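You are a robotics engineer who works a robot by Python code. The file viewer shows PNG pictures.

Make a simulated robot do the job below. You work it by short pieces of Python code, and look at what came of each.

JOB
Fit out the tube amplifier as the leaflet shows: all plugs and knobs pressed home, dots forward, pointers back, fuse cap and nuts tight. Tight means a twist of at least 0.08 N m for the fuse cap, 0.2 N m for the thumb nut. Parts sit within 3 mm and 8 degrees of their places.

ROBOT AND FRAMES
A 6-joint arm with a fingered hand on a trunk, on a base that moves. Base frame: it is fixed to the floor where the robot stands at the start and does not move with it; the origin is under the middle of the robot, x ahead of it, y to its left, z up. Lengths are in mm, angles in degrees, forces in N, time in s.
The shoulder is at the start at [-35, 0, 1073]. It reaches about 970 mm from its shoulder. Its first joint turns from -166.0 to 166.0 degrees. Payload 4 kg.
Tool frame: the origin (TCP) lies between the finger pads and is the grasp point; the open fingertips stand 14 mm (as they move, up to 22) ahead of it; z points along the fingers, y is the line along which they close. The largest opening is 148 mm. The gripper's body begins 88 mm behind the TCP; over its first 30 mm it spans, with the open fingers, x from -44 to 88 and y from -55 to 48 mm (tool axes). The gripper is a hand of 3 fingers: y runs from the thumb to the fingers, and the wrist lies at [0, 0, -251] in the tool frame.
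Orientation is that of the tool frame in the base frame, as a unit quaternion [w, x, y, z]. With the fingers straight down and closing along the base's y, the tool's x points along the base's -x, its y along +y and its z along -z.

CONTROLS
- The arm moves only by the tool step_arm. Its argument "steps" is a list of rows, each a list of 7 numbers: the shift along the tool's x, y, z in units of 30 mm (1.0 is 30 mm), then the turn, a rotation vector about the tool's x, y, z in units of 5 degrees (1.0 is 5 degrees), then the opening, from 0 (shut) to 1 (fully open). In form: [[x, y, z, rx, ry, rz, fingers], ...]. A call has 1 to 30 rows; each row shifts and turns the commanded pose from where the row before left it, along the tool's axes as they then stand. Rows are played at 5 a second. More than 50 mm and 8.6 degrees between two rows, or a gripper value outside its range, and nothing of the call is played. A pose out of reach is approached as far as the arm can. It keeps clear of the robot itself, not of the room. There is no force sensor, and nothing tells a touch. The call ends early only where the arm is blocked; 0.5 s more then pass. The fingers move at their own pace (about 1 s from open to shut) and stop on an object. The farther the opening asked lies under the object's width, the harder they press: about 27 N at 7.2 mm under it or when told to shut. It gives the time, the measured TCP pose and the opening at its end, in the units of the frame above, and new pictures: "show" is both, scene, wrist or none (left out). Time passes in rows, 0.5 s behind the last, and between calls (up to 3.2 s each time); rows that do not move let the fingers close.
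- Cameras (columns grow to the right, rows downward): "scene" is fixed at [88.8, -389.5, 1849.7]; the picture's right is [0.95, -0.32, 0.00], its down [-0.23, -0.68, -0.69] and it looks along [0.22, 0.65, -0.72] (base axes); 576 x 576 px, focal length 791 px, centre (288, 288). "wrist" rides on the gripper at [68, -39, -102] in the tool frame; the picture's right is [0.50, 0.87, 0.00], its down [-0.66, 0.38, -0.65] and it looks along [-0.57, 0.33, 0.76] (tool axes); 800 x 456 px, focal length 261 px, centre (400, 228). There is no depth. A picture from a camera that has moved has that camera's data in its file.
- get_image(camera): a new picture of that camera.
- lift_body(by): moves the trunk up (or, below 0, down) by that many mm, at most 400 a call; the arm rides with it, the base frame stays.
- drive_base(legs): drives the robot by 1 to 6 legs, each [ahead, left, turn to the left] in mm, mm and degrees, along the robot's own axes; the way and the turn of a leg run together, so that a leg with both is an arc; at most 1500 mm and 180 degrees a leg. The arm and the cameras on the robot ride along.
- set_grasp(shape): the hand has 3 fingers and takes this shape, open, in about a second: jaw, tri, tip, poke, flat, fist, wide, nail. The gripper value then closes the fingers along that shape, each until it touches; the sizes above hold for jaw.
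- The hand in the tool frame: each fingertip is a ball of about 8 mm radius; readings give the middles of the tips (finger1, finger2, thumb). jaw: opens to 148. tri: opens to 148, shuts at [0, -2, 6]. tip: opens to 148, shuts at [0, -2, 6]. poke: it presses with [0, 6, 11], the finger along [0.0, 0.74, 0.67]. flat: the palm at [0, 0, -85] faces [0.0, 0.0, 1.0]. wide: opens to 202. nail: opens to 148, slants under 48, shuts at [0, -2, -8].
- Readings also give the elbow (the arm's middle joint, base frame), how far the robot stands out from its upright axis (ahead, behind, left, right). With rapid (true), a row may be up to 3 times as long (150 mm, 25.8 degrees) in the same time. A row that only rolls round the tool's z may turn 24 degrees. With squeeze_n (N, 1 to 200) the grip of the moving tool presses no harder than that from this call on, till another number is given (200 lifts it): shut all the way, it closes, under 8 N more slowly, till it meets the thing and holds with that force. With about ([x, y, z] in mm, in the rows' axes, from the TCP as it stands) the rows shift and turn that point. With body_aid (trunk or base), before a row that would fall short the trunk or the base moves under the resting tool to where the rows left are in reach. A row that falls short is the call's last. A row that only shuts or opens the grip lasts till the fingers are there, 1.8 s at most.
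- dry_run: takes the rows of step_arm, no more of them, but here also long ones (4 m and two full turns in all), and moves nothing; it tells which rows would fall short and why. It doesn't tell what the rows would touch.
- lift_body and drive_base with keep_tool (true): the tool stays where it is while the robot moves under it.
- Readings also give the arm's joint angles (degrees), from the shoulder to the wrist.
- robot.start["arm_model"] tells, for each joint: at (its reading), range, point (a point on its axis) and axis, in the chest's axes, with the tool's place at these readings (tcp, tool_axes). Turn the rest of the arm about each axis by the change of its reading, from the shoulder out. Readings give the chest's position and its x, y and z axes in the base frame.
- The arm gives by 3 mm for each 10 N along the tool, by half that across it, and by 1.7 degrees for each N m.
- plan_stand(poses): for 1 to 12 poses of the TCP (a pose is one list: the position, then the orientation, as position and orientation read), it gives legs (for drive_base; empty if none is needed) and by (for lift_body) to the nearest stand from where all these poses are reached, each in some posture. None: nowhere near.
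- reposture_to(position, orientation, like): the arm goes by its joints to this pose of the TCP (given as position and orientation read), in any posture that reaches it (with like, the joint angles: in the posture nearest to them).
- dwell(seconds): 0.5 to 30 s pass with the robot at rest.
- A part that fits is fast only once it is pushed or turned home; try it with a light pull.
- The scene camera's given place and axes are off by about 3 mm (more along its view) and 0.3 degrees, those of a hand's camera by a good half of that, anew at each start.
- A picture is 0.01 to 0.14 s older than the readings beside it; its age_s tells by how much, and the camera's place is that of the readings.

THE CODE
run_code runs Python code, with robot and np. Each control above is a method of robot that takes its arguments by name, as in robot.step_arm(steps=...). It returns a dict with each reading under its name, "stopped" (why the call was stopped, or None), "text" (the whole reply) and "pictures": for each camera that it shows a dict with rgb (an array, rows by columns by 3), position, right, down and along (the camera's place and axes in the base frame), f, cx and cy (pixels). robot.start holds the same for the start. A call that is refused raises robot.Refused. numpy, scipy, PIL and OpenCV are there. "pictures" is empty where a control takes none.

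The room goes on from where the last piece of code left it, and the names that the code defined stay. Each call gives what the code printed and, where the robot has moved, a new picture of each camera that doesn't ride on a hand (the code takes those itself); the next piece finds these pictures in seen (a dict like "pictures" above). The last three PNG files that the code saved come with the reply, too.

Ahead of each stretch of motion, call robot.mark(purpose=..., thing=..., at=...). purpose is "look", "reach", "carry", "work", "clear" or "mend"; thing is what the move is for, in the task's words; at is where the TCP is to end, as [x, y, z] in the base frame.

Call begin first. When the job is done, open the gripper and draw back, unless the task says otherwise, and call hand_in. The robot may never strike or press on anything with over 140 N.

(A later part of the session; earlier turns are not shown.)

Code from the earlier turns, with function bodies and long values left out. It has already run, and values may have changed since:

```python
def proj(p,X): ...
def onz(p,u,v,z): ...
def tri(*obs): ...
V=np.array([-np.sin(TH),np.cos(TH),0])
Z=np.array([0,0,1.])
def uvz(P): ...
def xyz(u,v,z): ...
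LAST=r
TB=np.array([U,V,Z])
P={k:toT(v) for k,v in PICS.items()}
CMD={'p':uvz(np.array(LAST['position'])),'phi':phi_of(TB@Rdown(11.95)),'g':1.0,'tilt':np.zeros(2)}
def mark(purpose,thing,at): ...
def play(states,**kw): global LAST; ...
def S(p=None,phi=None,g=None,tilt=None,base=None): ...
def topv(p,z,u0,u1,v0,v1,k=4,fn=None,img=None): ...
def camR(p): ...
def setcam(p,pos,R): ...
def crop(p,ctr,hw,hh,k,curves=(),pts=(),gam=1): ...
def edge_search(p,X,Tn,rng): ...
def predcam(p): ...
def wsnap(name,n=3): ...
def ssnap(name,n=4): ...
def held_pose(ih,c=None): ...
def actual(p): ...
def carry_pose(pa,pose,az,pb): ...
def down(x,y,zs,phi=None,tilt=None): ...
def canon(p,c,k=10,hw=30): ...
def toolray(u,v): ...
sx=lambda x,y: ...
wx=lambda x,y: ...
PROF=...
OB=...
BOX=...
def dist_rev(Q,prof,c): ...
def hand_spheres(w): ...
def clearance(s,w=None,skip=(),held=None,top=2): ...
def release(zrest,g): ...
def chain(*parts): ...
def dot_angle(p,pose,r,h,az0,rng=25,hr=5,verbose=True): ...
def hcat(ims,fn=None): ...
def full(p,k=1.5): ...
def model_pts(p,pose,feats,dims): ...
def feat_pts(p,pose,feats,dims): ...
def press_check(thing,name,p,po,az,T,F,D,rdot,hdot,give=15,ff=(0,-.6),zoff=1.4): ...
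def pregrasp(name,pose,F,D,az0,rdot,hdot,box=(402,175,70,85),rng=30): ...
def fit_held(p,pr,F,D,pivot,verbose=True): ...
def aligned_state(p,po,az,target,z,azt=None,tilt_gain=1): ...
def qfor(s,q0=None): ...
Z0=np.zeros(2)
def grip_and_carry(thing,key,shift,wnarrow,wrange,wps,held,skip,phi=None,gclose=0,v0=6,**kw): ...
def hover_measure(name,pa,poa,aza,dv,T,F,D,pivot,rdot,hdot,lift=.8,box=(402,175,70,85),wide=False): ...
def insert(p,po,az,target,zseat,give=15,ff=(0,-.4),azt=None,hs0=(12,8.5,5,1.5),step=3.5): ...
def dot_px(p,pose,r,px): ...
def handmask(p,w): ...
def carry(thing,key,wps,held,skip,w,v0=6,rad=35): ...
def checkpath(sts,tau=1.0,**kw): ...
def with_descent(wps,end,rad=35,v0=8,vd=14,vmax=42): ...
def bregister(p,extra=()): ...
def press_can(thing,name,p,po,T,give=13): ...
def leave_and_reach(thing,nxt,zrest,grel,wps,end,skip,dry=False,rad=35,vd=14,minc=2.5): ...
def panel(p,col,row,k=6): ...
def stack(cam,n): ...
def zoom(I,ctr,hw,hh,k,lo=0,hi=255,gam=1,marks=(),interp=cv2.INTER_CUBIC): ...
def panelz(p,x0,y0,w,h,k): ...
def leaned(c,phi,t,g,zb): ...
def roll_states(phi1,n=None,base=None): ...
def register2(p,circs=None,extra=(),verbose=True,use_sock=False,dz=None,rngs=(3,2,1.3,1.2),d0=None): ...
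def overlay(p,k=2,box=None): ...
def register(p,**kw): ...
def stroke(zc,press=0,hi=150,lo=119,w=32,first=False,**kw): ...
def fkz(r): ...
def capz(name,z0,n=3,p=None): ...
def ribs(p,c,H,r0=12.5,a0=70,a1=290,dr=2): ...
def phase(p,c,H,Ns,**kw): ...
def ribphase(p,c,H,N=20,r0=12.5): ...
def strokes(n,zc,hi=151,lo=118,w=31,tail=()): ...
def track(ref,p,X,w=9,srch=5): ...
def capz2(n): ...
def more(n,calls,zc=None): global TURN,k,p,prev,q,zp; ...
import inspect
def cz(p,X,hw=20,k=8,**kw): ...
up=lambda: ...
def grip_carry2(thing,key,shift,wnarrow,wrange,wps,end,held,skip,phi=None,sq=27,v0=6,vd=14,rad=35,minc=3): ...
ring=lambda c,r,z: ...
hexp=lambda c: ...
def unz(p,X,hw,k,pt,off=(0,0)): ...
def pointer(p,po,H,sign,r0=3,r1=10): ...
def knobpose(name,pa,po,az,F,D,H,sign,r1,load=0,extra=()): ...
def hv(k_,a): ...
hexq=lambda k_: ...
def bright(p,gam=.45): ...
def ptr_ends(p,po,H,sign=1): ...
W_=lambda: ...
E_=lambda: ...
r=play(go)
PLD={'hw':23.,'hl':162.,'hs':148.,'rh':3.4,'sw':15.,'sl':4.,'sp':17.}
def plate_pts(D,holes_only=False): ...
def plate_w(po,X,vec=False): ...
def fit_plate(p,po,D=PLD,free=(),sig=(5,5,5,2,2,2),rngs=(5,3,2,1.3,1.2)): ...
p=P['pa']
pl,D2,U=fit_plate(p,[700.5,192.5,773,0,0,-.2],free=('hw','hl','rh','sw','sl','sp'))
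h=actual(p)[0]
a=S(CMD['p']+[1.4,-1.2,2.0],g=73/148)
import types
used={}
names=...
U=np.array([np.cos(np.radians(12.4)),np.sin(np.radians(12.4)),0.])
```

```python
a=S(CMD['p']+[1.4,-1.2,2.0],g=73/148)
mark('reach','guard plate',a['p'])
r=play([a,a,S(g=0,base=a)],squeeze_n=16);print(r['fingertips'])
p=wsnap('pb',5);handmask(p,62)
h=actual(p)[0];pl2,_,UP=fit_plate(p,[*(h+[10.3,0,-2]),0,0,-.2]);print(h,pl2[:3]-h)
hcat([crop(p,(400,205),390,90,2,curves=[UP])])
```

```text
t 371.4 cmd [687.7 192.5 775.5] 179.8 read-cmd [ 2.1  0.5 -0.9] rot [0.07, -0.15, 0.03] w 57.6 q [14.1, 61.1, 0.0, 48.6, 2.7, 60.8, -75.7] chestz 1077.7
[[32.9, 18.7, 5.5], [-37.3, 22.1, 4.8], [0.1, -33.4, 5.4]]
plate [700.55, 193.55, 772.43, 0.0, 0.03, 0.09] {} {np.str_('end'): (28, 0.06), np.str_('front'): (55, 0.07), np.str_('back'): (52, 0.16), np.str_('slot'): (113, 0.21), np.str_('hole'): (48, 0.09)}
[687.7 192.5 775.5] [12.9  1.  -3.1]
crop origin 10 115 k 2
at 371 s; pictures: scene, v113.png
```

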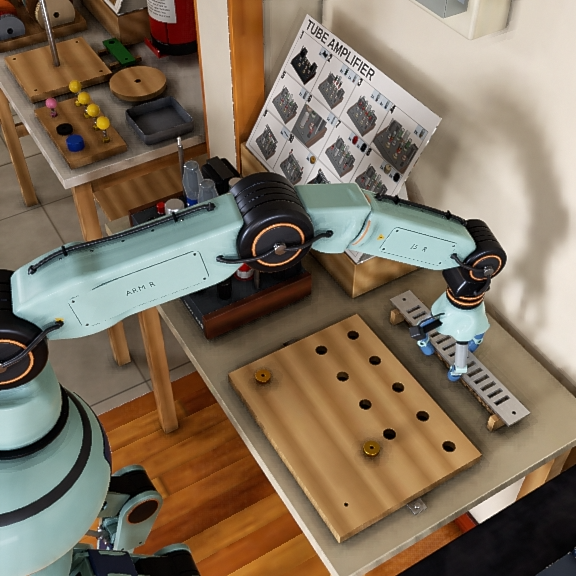

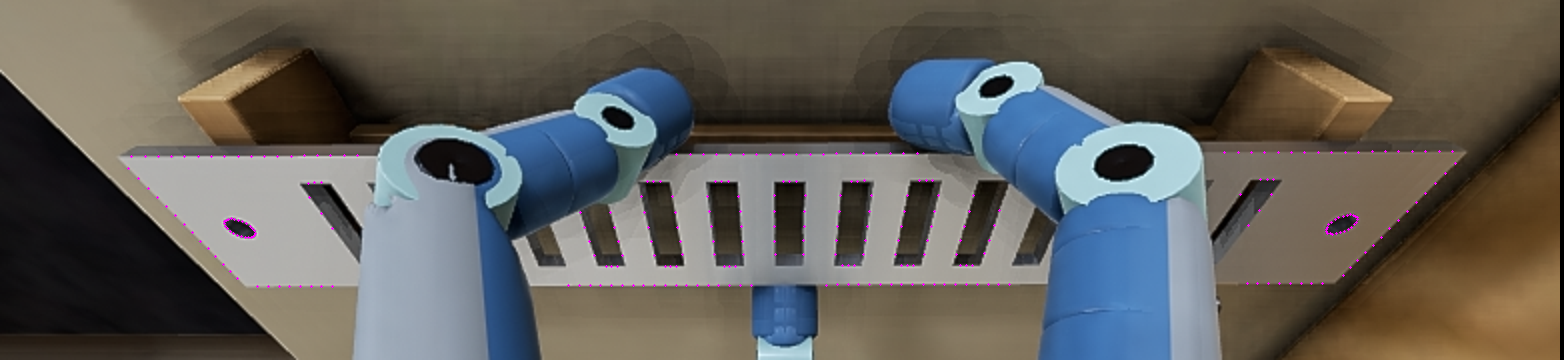

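```python
hov=np.array([459.7,638.3,964.5])
BOX.pop('plate',None)
mark('carry','guard plate',hov)
x_,y_,z_=CMD['p'];r=play([S([x_,y_,z_+d]) for d in (4,11,22,34)]);print(r['fingertips'])
p=wsnap('pc',3);handmask(p,62)
h=actual(p)[0];pl3,_,UP=fit_plate(p,[*(h+[12.9,1,-3]),0,0,.1]);print(h,pl3[:3]-h)
def plate_clear(sts,off):
    best={}
    A=[S()]+sts+[sts[-1]]*3;lag=A[0]['p'].copy()
    g=np.array([[a,b,-2.5] for a in(-21,0,21) for b in np.linspace(-160,160,65)])+off
    for a,b in zip(A[:-1],A[1:]):
        for t in(.25,.5,.75,1):
            s=a['p']+(b['p']-a['p'])*t;lag=lag+(s-lag)*(1-np.exp(-.25))
            for c in(s,lag):
                Q=c+g;o=[(float(dist_rev(Q,PROF[v[0]],v[1:]).min())-3,k_) for k_,v in OB.items()]
                o+=[(float(np.linalg.norm(np.maximum(0,np.maximum(np.array(lo)-Q,Q-np.array(hi))),axis=1).min())-3,k_) for k_,(lo,hi) in BOX.items()]
                m=(Q[:,1]>395)
                if m.any(): o.append((float(((Q[m]-[645,0,829])@np.array([-np.cos(.54),0,np.sin(.54)])).min())-3,'leaflet'))
                for d,k_ in o:
                    if d<best.get(k_,(1e9,))[0]: best[k_]=(round(d,1),np.round(c).tolist())
    o=sorted(best.items(),key=lambda x:x[1][0])[:4];print(o);return o[0][1][0]
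st_=with_descent([S([670,195,860]),S([540,270,980]),S([462,470,988],179.6),S([*hov[:2],988],179.55)],S(hov,179.55),rad=50,v0=12,vd=10,vmax=34)
plate_clear(st_,pl3[:3]-h);checkpath(st_,w=62)
hcat([crop(p,(400,205),390,90,2,curves=[UP])])
```

```text
t 372.7 cmd [687.7 192.5 809.5] 179.8 read-cmd [ 3.2 -0.7  0.5] rot [0.07, -0.15, 0.03] w 22.9 q [14.3, 58.0, 0.0, 49.1, 2.6, 63.3, -75.8] chestz 1077.7
[[16.1, 10.4, 4.6], [-19.4, 10.8, 4.9], [0.2, -15.2, 5.0]]
plate [701.36, 194.13, 805.88, -1.05, 2.75, -1.55] {} {np.str_('end'): (1, 0.45), np.str_('front'): (7, 0.41), np.str_('back'): (8, 0.03), np.str_('slot'): (19, 0.22), np.str_('hole'): (5, 0.09)}
[687.7 192.5 809.5] [13.7  1.6 -3.6]
[('postL', (8.4, [460.0, 638.0, 964.0])), ('postR', (8.4, [460.0, 638.0, 964.0])), ('r1', (38.3, [460.0, 638.0, 964.0])), ('r2', (38.3, [460.0, 638.0, 964.0]))]
rows 23 clear [('postR', (29.9, [473.0, 451.0, 987.0])), ('b2', (39.7, [460.0, 638.0, 964.0])), ('r1', (39.8, [460.0, 638.0, 964.0]))]
crop origin 10 115 k 2
at 373 s; pictures: scene, v114.png
```

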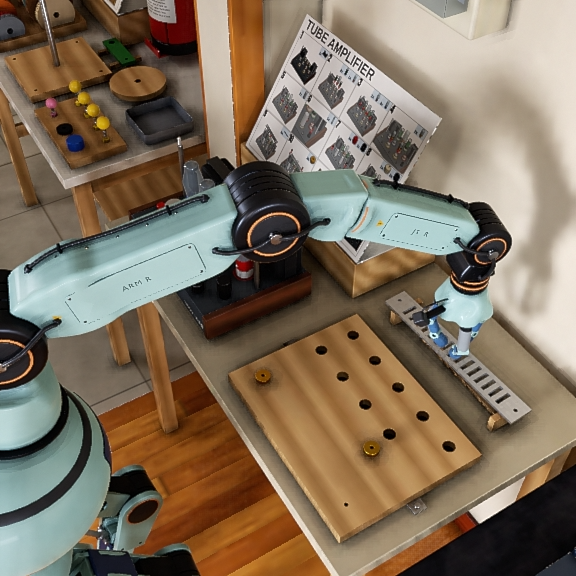

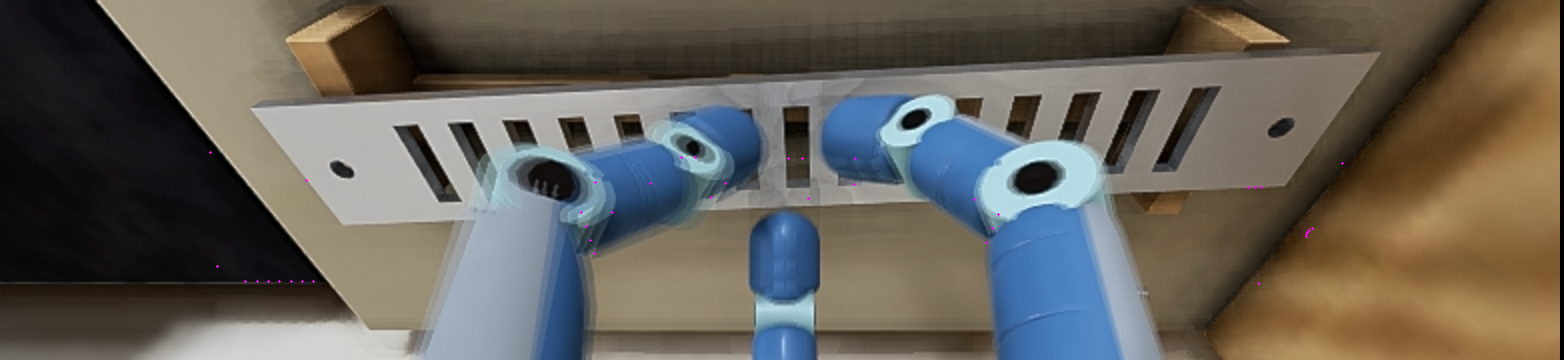

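```python
p=wsnap('pd',5);handmask(p,4);h=actual(p)[0];print(h,p['d'] if 'd' in p else None)
ps=ssnap('Spd',6)
hcat([np.vstack([topv(p,773,650,750,10,380,k=4),topv(ps,773,650,750,10,380,k=4)])])
hcat([full(p,1.75)])
```

```text
[687.7 192.5 809.5] None
at 373 s; pictures: v115.png, v116.png
```

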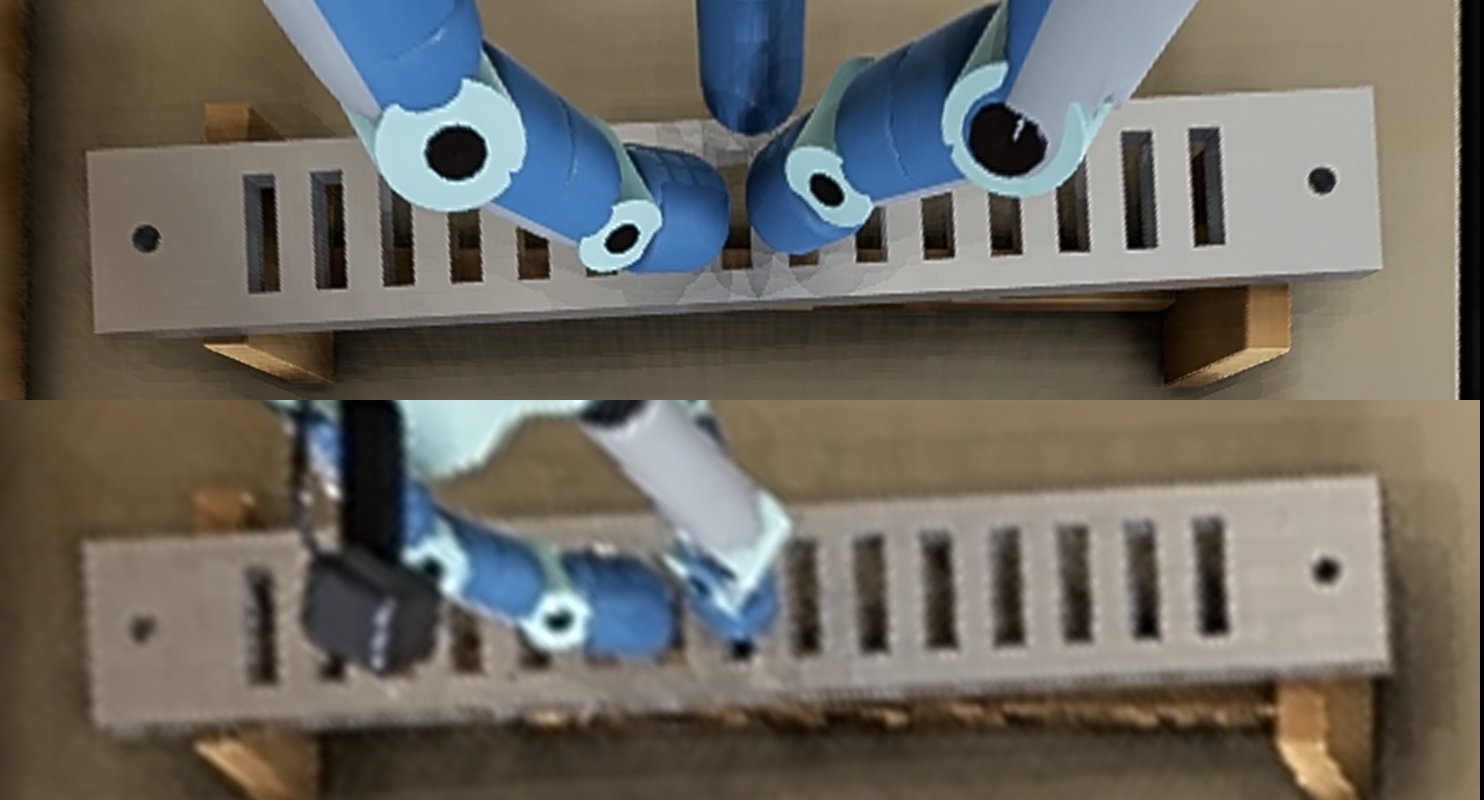

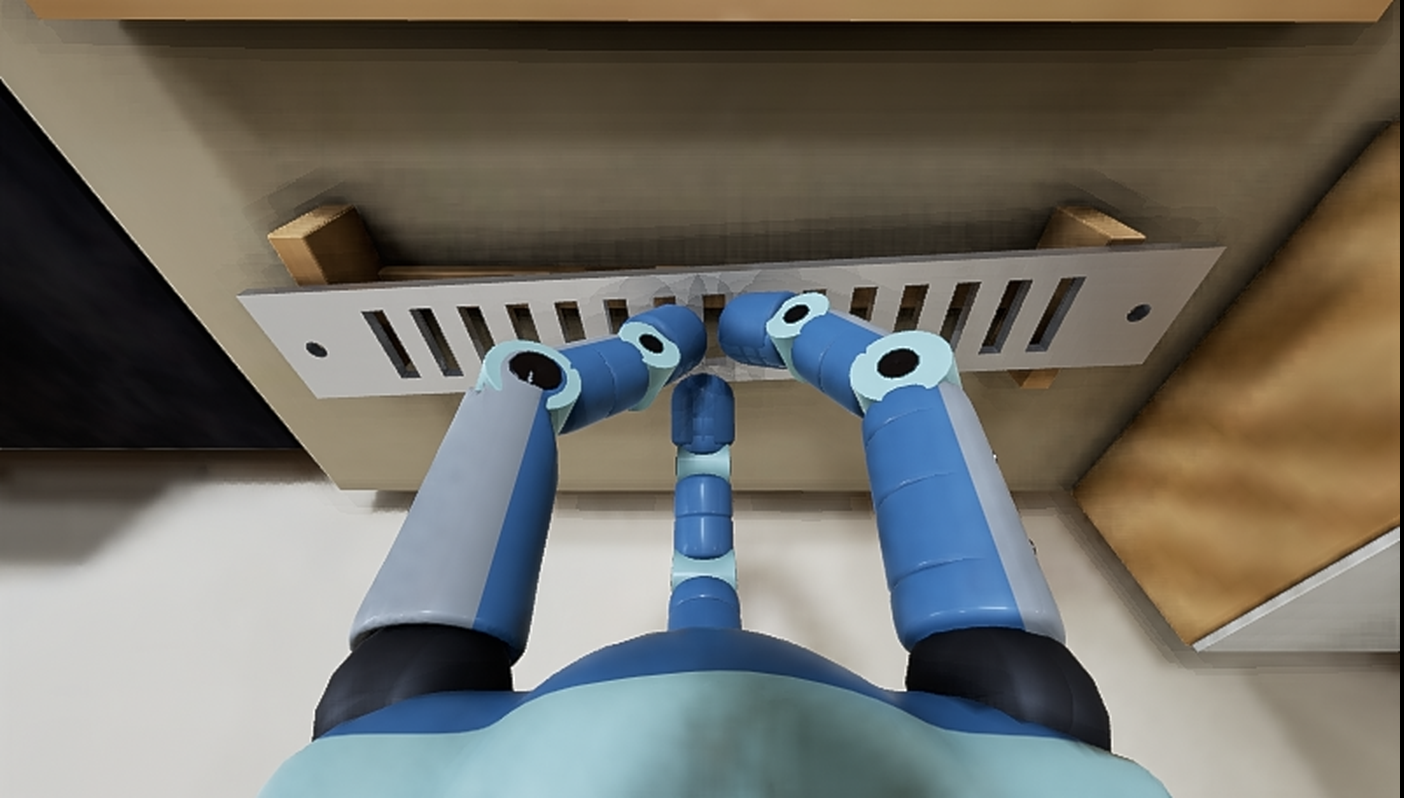

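```python
p=P['pd'];pl4,_,UP=fit_plate(p,[697.7,196.5,772,0,0,2.8],rngs=(6,4,2,1.3,1.2));print(pl4[:3]-actual(p)[0])
for u in (710.5,706):
    for z in (772,810): print(u,z,qfor(S([u,197,z],122.8,0,Z0)))
print(qfor(S([484,639,940],120,0,Z0)))
# hand offset here, from the plate's known place in the scene picture
print('hand real - cmd',np.array([700.25,196.6,773.0])-pl4[:3])
```

```text
plate [698.0, 196.5, 772.22, -0.01, 0.15, 2.84] {} {np.str_('end'): (28, 0.06), np.str_('front'): (100, 0.18), np.str_('back'): (40, 0.17), np.str_('slot'): (119, 0.21), np.str_('hole'): (48, 0.09)}
[ 10.3   4.  -37.3]
710.5 772 (array([ 13.3,  66.5,   0. ,  37.7,   2.4,  66.3, -17.6]), np.float64(0.0))
710.5 810 (array([ 13.5,  62.9,   0. ,  38.9,   2.4,  68.8, -17.6]), np.float64(0.0))
706 772 (array([ 13.4,  65.1,   0. ,  40.7,   2.5,  64.8, -17.7]), np.float64(0.0))
706 810 (array([ 13.5,  61.5,   0. ,  41.7,   2.5,  67.3, -17.7]), np.float64(0.0))
(array([-33. ,  24.4,   0. ,  94.2,  -6.6,  53.4,  35.9]), np.float64(0.0))
hand real - cmd [2.2 0.1 0.8]
at 373 s; pictures: none, as the robot has not moved
```

```python
BOX['plate']=([677,120,768],[723.5,280,773])
g1=np.array([709.3,196.6])
go=with_descent([S([*g1,800],122.8,92/148)],S([*g1,772.6],122.8,92/148),v0=6,vd=12)
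for i,s in enumerate(go): s['g']=min(92/148,(i+1)*30/148)
print(checkpath(go),[np.round(np.r_[s['p'],s['phi']]).tolist() for s in go])
mark('mend','guard plate',go[-1]['p']);r=play(go,squeeze_n=200);print(r['fingertips'])
p=wsnap('pe',5);handmask(p,88);h=actual(p)[0]
pl5,_,UP=fit_plate(p,[699.2,196.2,773,0,0,2.8],rngs=(6,4,2,1.3,1.2));print(h,pl5[:3]-h)
hcat([crop(p,(400,228),400,228,2,curves=[UP])])
```

```text
rows 10 clear [('plate', (1.9, [709.0, 197.0, 781.0])), ('table', (20.6, [709.0, 197.0, 773.0])), ('board', (47.9, [705.0, 196.0, 802.0]))]
1.9 [[691.0, 193.0, 808.0, 172.0], [694.0, 194.0, 807.0, 164.0], [697.0, 194.0, 805.0, 155.0], [700.0, 195.0, 804.0, 147.0], [703.0, 195.0, 803.0, 139.0], [706.0, 196.0, 801.0, 131.0], [709.0, 197.0, 800.0, 123.0], [709.0, 197.0, 789.0, 123.0], [709.0, 197.0, 779.0, 123.0], [709.0, 197.0, 773.0, 123.0]]
t 375.7 cmd [709.3 196.6 772.6] 122.8 read-cmd [2.5 0.2 0.1] rot [-0.05, 0.41, 0.48] w 91.9 q [13.3, 67.7, 0.0, 35.3, 2.2, 67.9, -17.9] chestz 1077.7
[[47.6, 26.5, 5.8], [-46.0, 27.7, 6.0], [-0.2, -54.3, 6.0]]
plate [697.72, 196.27, 773.08, 0.26, -1.36, 2.56] {} {np.str_('front'): (47, 0.15), np.str_('back'): (78, 0.05), np.str_('slot'): (175, 0.3)}
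[709.3 196.6 772.6] [-11.6  -0.3   0.5]
crop origin 0 0 k 2
at 376 s; pictures: scene, v117.png
```

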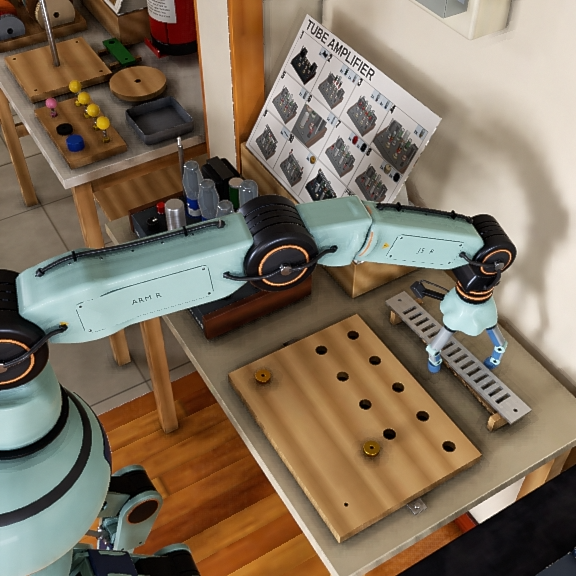

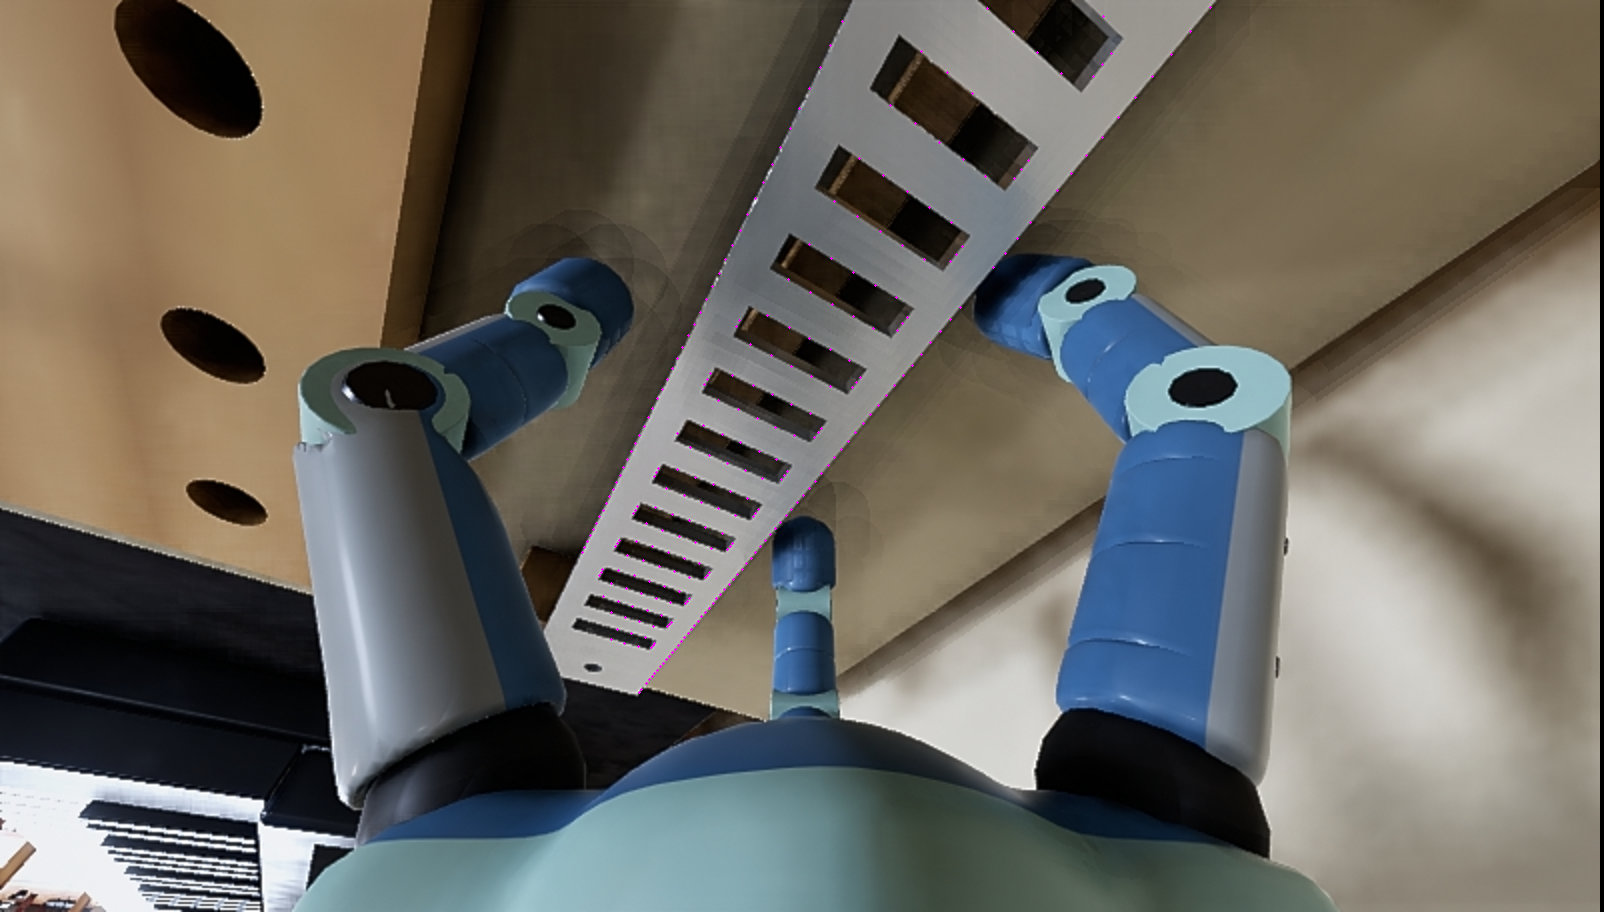

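```python
a=S(CMD['p']+[-.3,-.2,0],g=74/148)
r=play([a,a,S(g=0,base=a),S(g=0,base=a),S(g=0,base=a)],squeeze_n=27);print(r['fingertips'])
p=wsnap('pf',5);handmask(p,58);h=actual(p)[0]
pl6,_,UP=fit_plate(p,pl5,rngs=(8,5,3,2,1.3,1.2));print(h,pl6[:3]-h)
hcat([crop(p,(400,228),400,228,2,curves=[UP])])
```

```text
t 378.4 cmd [709.  196.4 772.6] 122.8 read-cmd [2.8 0.4 0. ] rot [-0.06, 0.25, 0.48] w 48.7 q [13.3, 67.7, 0.0, 35.3, 2.2, 67.9, -17.9] chestz 1077.7
[[20.1, 11.8, 5.4], [-19.0, 12.1, 6.6], [0.2, -44.1, 6.6]]
plate [697.84, 195.65, 773.02, -0.05, 2.59, -0.01] {} {np.str_('front'): (4, 0.5), np.str_('back'): (22, 0.31), np.str_('slot'): (119, 0.28)}
[709.  196.4 772.6] [-11.2  -0.7   0.4]
crop origin 0 0 k 2
at 378 s; pictures: scene, v118.png
```

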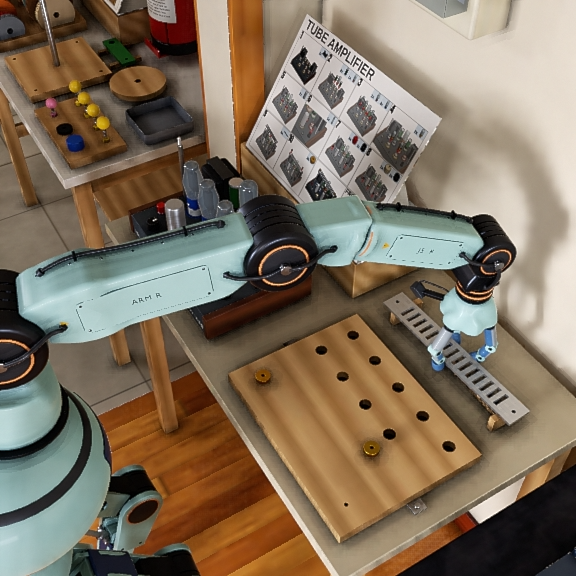

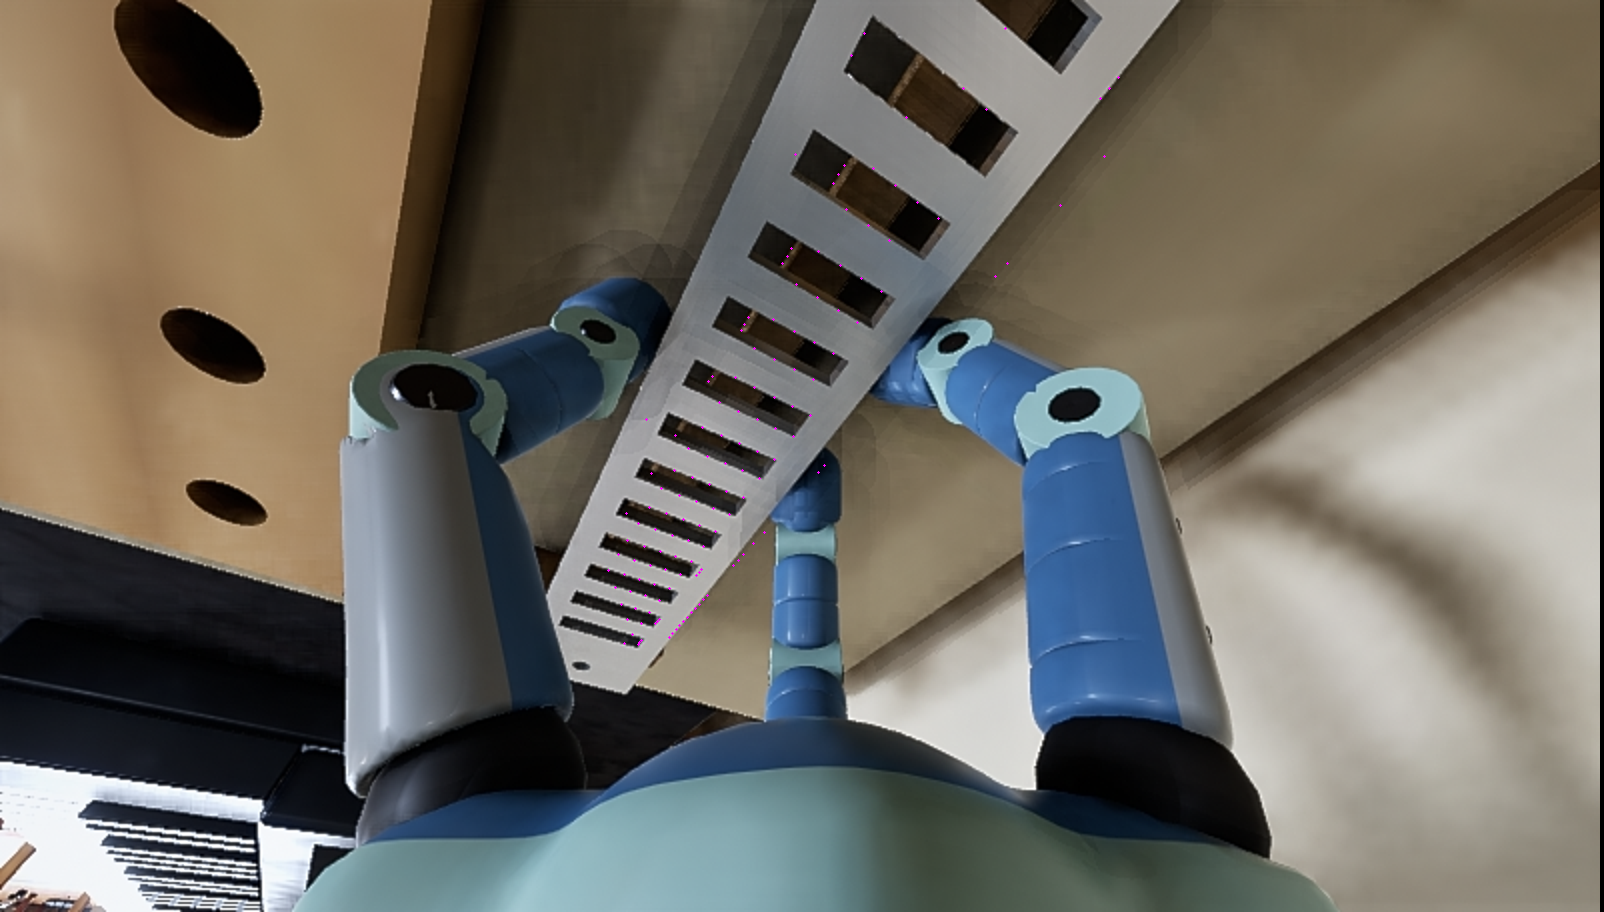

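```python
def fit_plate_search(p,po,sig=(5,5,5,2,3,2),du=(-8,-6,-4,-2,0),dz=(0,2,4),dv=(0,)):
    import io,contextlib
    best=[]
    for a in du:
        for b in dz:
          for c in dv:
            with contextlib.redirect_stdout(io.StringIO()):
                x,_,Q=fit_plate(p,np.array(po)+[a,c,b,0,0,0],sig=sig,rngs=(5,3,2,1.3))
            X,Tn,tag=plate_pts(PLD);W=plate_w(x,X);q,n,ok=edge_search(p,W,plate_w(x,Tn,True),1.2);best.append((int((ok&(np.abs(((proj(p,W)-q)*n).sum(1))<.45)).sum()),x))
    best.sort(key=lambda t:-t[0]);print([(b[0],np.round(b[1],1).tolist()) for b in best[:3]])
    return fit_plate(p,best[0][1],sig=sig,rngs=(2,1.3,1.2))
pl6,_,UP=fit_plate_search(p,pl5);print(pl6[:3]-h)
p2=wsnap('pf2',3);print('picture change',np.abs(p2['rgb'].astype(float)-p['rgb']).mean(),p2['read']['fingertips'])
ps=ssnap('Spf',6)
hcat([crop(p,(400,200),200,170,4,curves=[UP])]);hcat([np.vstack([topv(P['Spd'],773,650,750,10,380,k=4),topv(ps,773,650,750,10,380,k=4)])])
```

```text
[(309, [692.9, 195.7, 773.3, 0.2, -1.2, 2.6]), (307, [692.9, 195.7, 773.3, 0.2, -1.2, 2.6]), (306, [692.9, 195.7, 773.3, 0.2, -1.2, 2.6])]
plate [692.86, 195.66, 773.29, 0.24, -1.29, 2.64] {} {np.str_('front'): (28, 0.06), np.str_('back'): (68, 0.05), np.str_('slot'): (167, 0.23)}
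[-16.1  -0.7   0.7]
picture change 0.926343201754386 [[20.1, 11.8, 5.4], [-19.0, 12.1, 6.6], [0.2, -44.1, 6.6]]
crop origin 200 30 k 4
at 378 s; pictures: v119.png, v120.png
```

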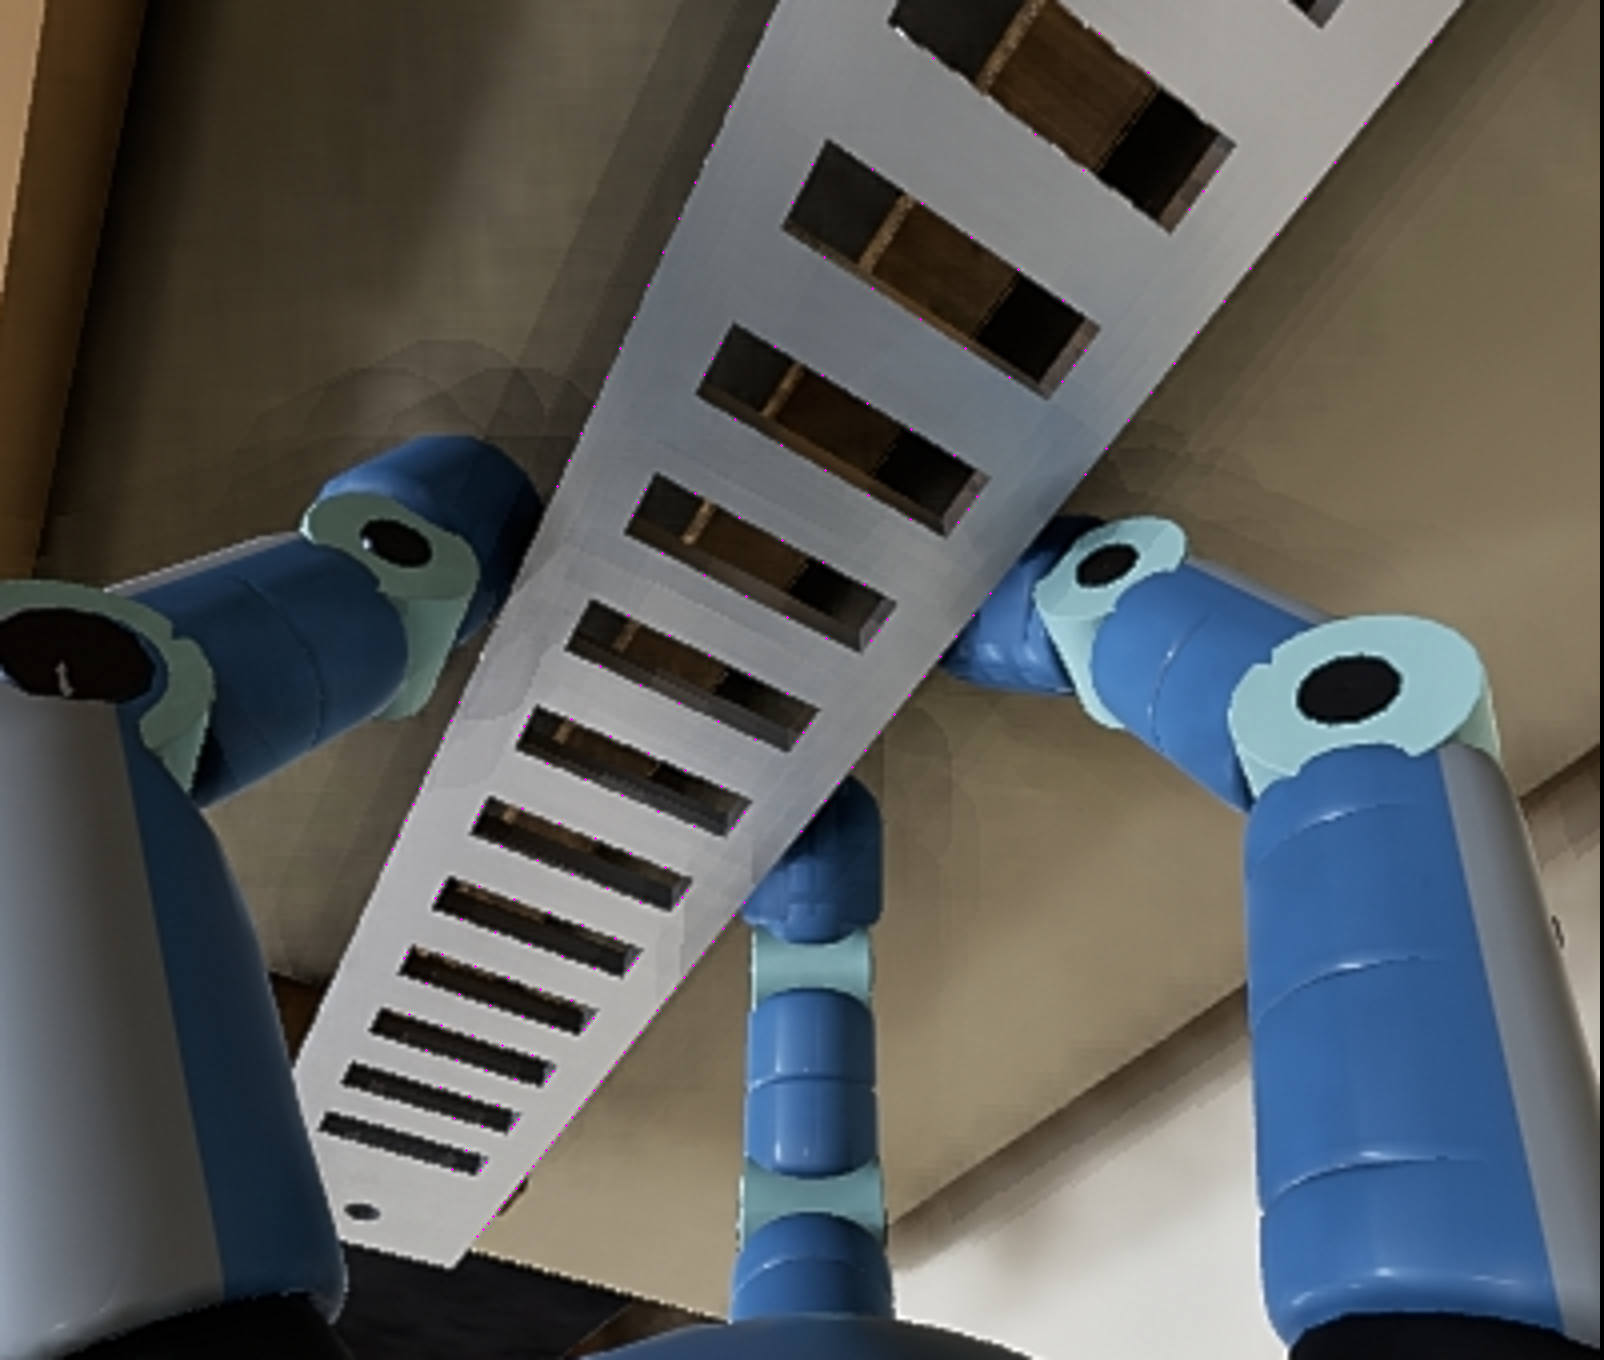

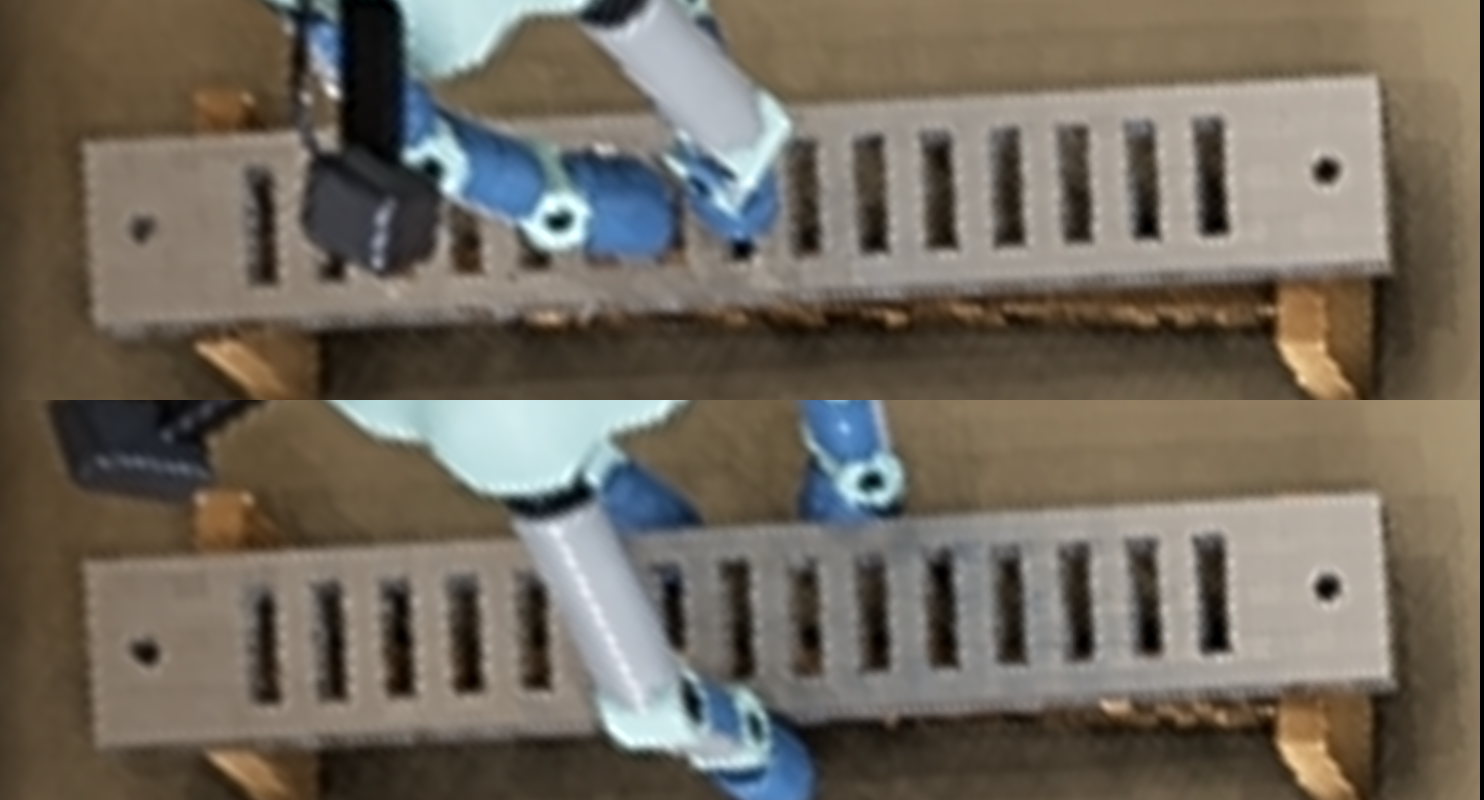

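```python
hov=np.array([488.7,639.3,960.])
mark('carry','guard plate',hov)
x_,y_,z_=CMD['p'];r=play([S([x_,y_,z_+d]) for d in (2,5,8)]);print(r['fingertips'])
p=wsnap('pg',5);handmask(p,50);h=actual(p)[0]
pl7,_,UP=fit_plate_search(p,pl6+[0,0,8,0,0,0],du=(-2,0),dz=(-6,-3,0));print(h,pl7[:3]-h)
ps=ssnap('Spg',6)
hcat([crop(p,(400,200),200,170,4,curves=[UP])]);hcat([np.vstack([topv(P['Spf'],773,650,750,10,380,k=4),topv(ps,781,650,750,10,380,k=4)])])
```

```text
t 379.5 cmd [709.  196.4 780.6] 122.8 read-cmd [2.6 0.7 0.4] rot [-0.15, 0.17, 0.16] w 39.3 q [13.4, 66.4, 0.0, 36.4, 2.3, 67.9, -17.7] chestz 1077.7
[[9.1, 5.2, 6.7], [-5.3, 4.0, 7.2], [0.1, -49.8, 5.9]]
[(133, [688.3, 196.0, 781.5, -0.7, -7.9, 4.3]), (129, [688.9, 196.0, 780.0, 1.2, -8.5, 4.9]), (124, [689.6, 196.0, 778.4, 2.1, -7.5, 5.3])]
plate [687.65, 196.07, 783.14, -3.16, -7.87, 3.49] {} {np.str_('front'): (17, 0.13), np.str_('back'): (64, 0.07), np.str_('slot'): (139, 0.19)}
[709.  196.4 780.6] [-21.4  -0.3   2.5]
crop origin 200 30 k 4
at 380 s; pictures: scene, v121.png, v122.png
```

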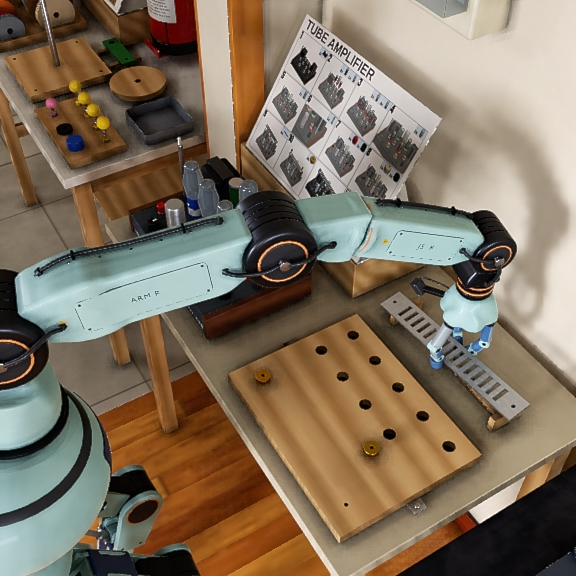

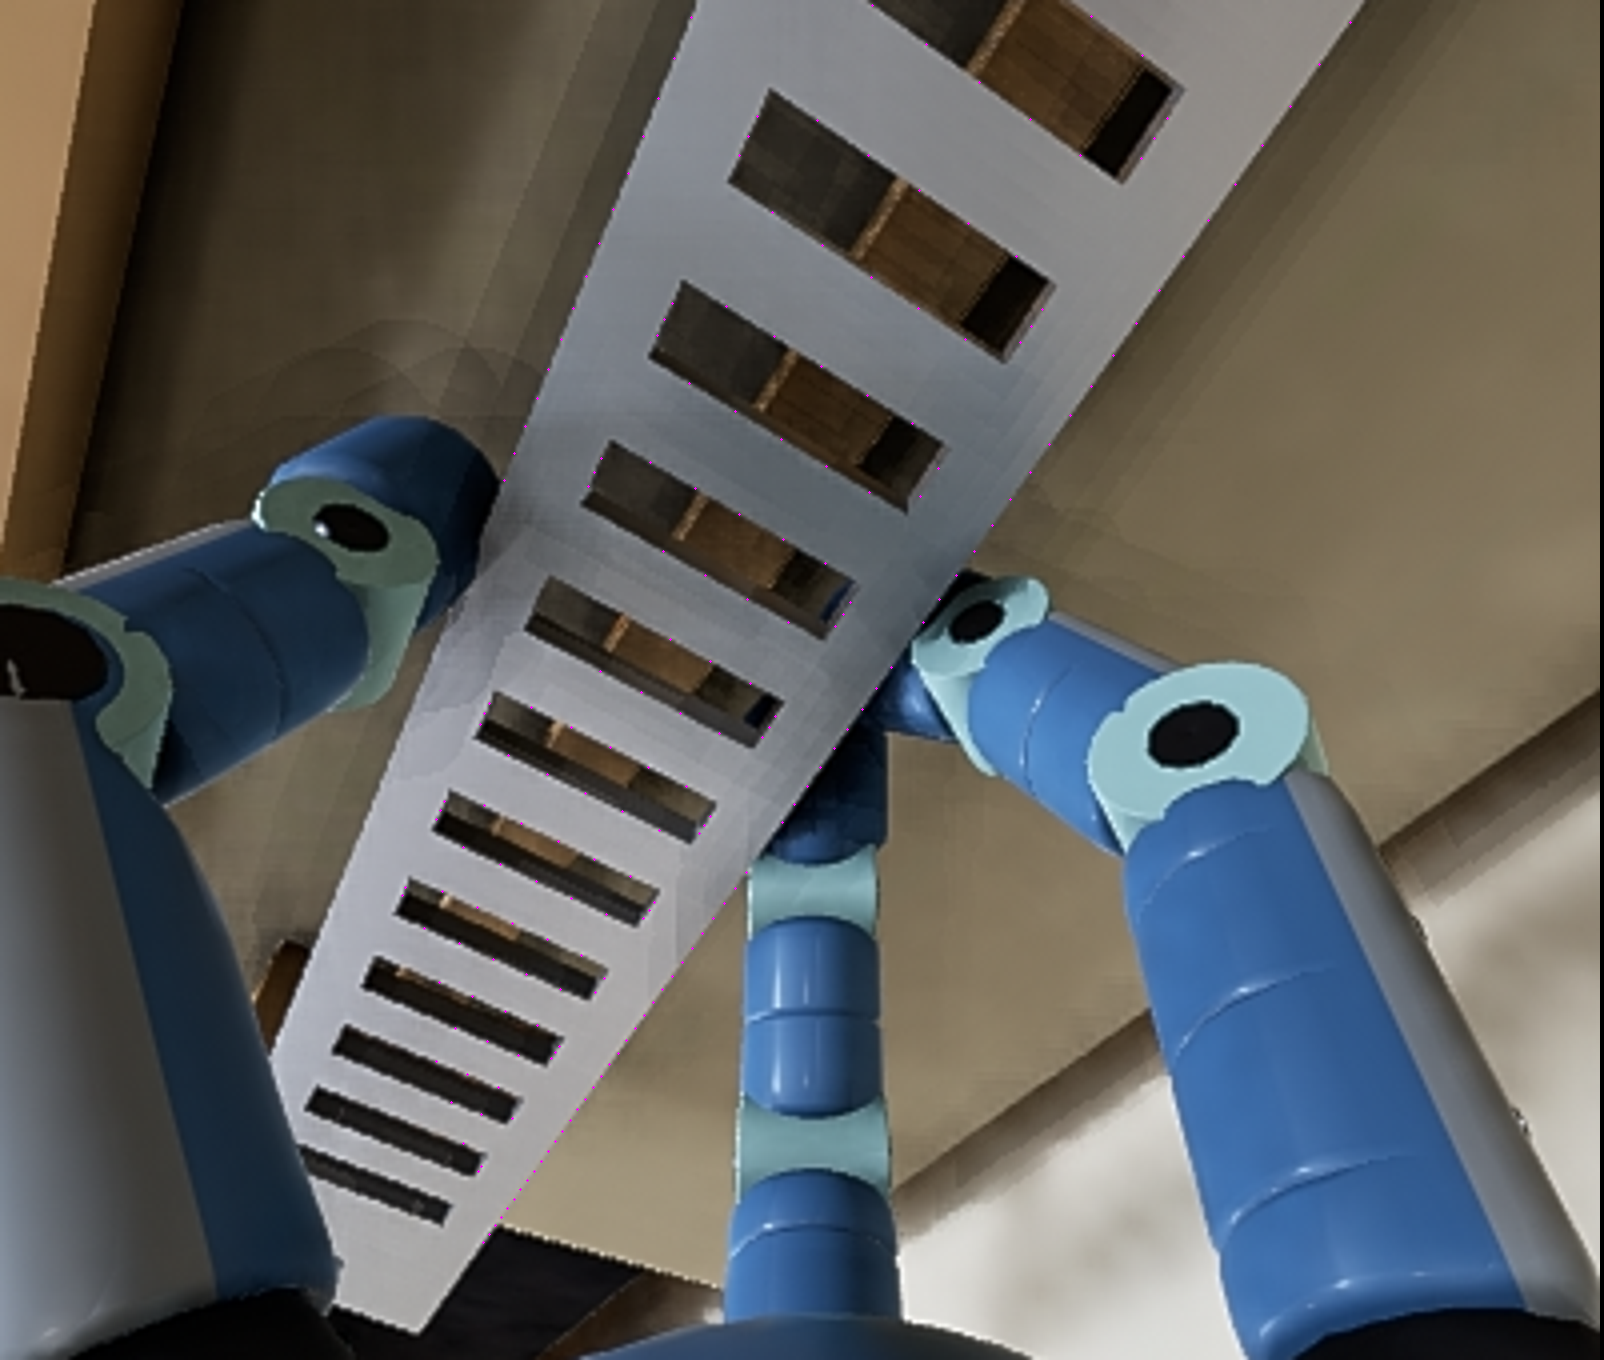

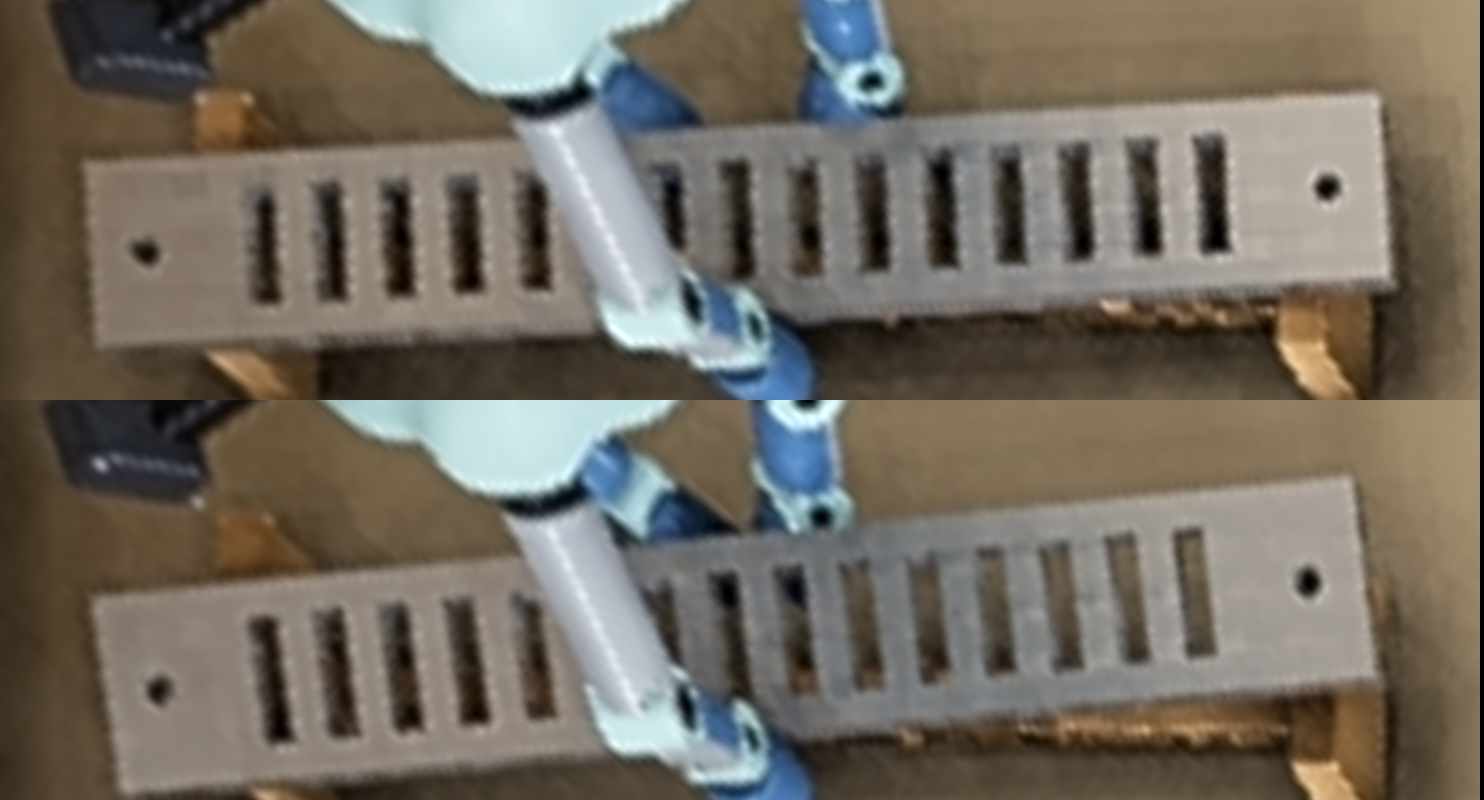

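```python
n2=P['n2a'];pa_=P['pa'];pd2=P['pd'];pe2=P['pe']
# put the plate-side pictures into the table frame by the plate's known place
import copy
def shifted(p,d):
    b=dict(p);b['position']=np.array(p['position'])+d;return b
pa_=shifted(P['pa'],np.array([698.75,193.3,773])-pl[:3]);pd2=shifted(P['pd'],np.array([700.25,196.6,773])-pl4[:3])
# right rest: front face corners (top outer, top inner, foot outer, foot inner)
A=[(167,298),(208,300),(232,257),(283,252)];B=[(269,236),(300,238),(318,207),(355,207)]
Cn=[(228,412),(278,365),(96,287),(146,243)]
for a,b,c in zip(A,B,Cn):
    print(tri((pa_,a[0]/1.75,a[1]/1.75),(pd2,b[0]/1.75,b[1]/1.75),(n2,*unz(n2,[690,60,760],90,4,c))))
# bar: front top edge, front foot, back top edge in n2a; front top edge in pd and pb
for nm,c in [('front foot',(274,248)),('front top',(300,268)),('back top',(405,268))]:
    px=unz(n2,[690,60,760],90,4,c);print(nm,[np.round(onz(n2,*px,z),1).tolist() for z in (738,744,748)])
print('pd bar front top',[np.round(onz(pd2,400/1.75,273/1.75,z),1).tolist() for z in (738,744,748)])
print('pd bar front foot',[np.round(onz(pd2,400/1.75,265/1.75,z),1).tolist() for z in (738,744,748)])
hcat([crop(P['pd'],(260,150),90,45,8)])
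```

```text
(array([666.6,  52.7, 767.7]), [0.3, 0.4, 0.4])
(array([667.6,  61.9, 766.7]), [0.2, 0.5, 0.6])
(array([666. ,  51.6, 740.5]), [2.4, 0.7, 2.8])
(array([666.7,  63.3, 738.6]), [0.6, 0.6, 0.2])
front foot [[689.7, 65.0, 738.0], [681.0, 68.6, 744.0], [675.3, 71.1, 748.0]]
front top [[697.7, 61.7, 738.0], [688.7, 65.5, 744.0], [682.7, 68.0, 748.0]]
back top [[715.7, 64.1, 738.0], [706.0, 67.8, 744.0], [699.5, 70.2, 748.0]]
pd bar front top [[693.7, 68.3, 738.0], [690.9, 72.6, 744.0], [689.0, 75.4, 748.0]]
pd bar front foot [[690.3, 69.8, 738.0], [687.6, 74.0, 744.0], [685.8, 76.8, 748.0]]
crop origin 170 105 k 8
at 380 s; pictures: v123.png
```

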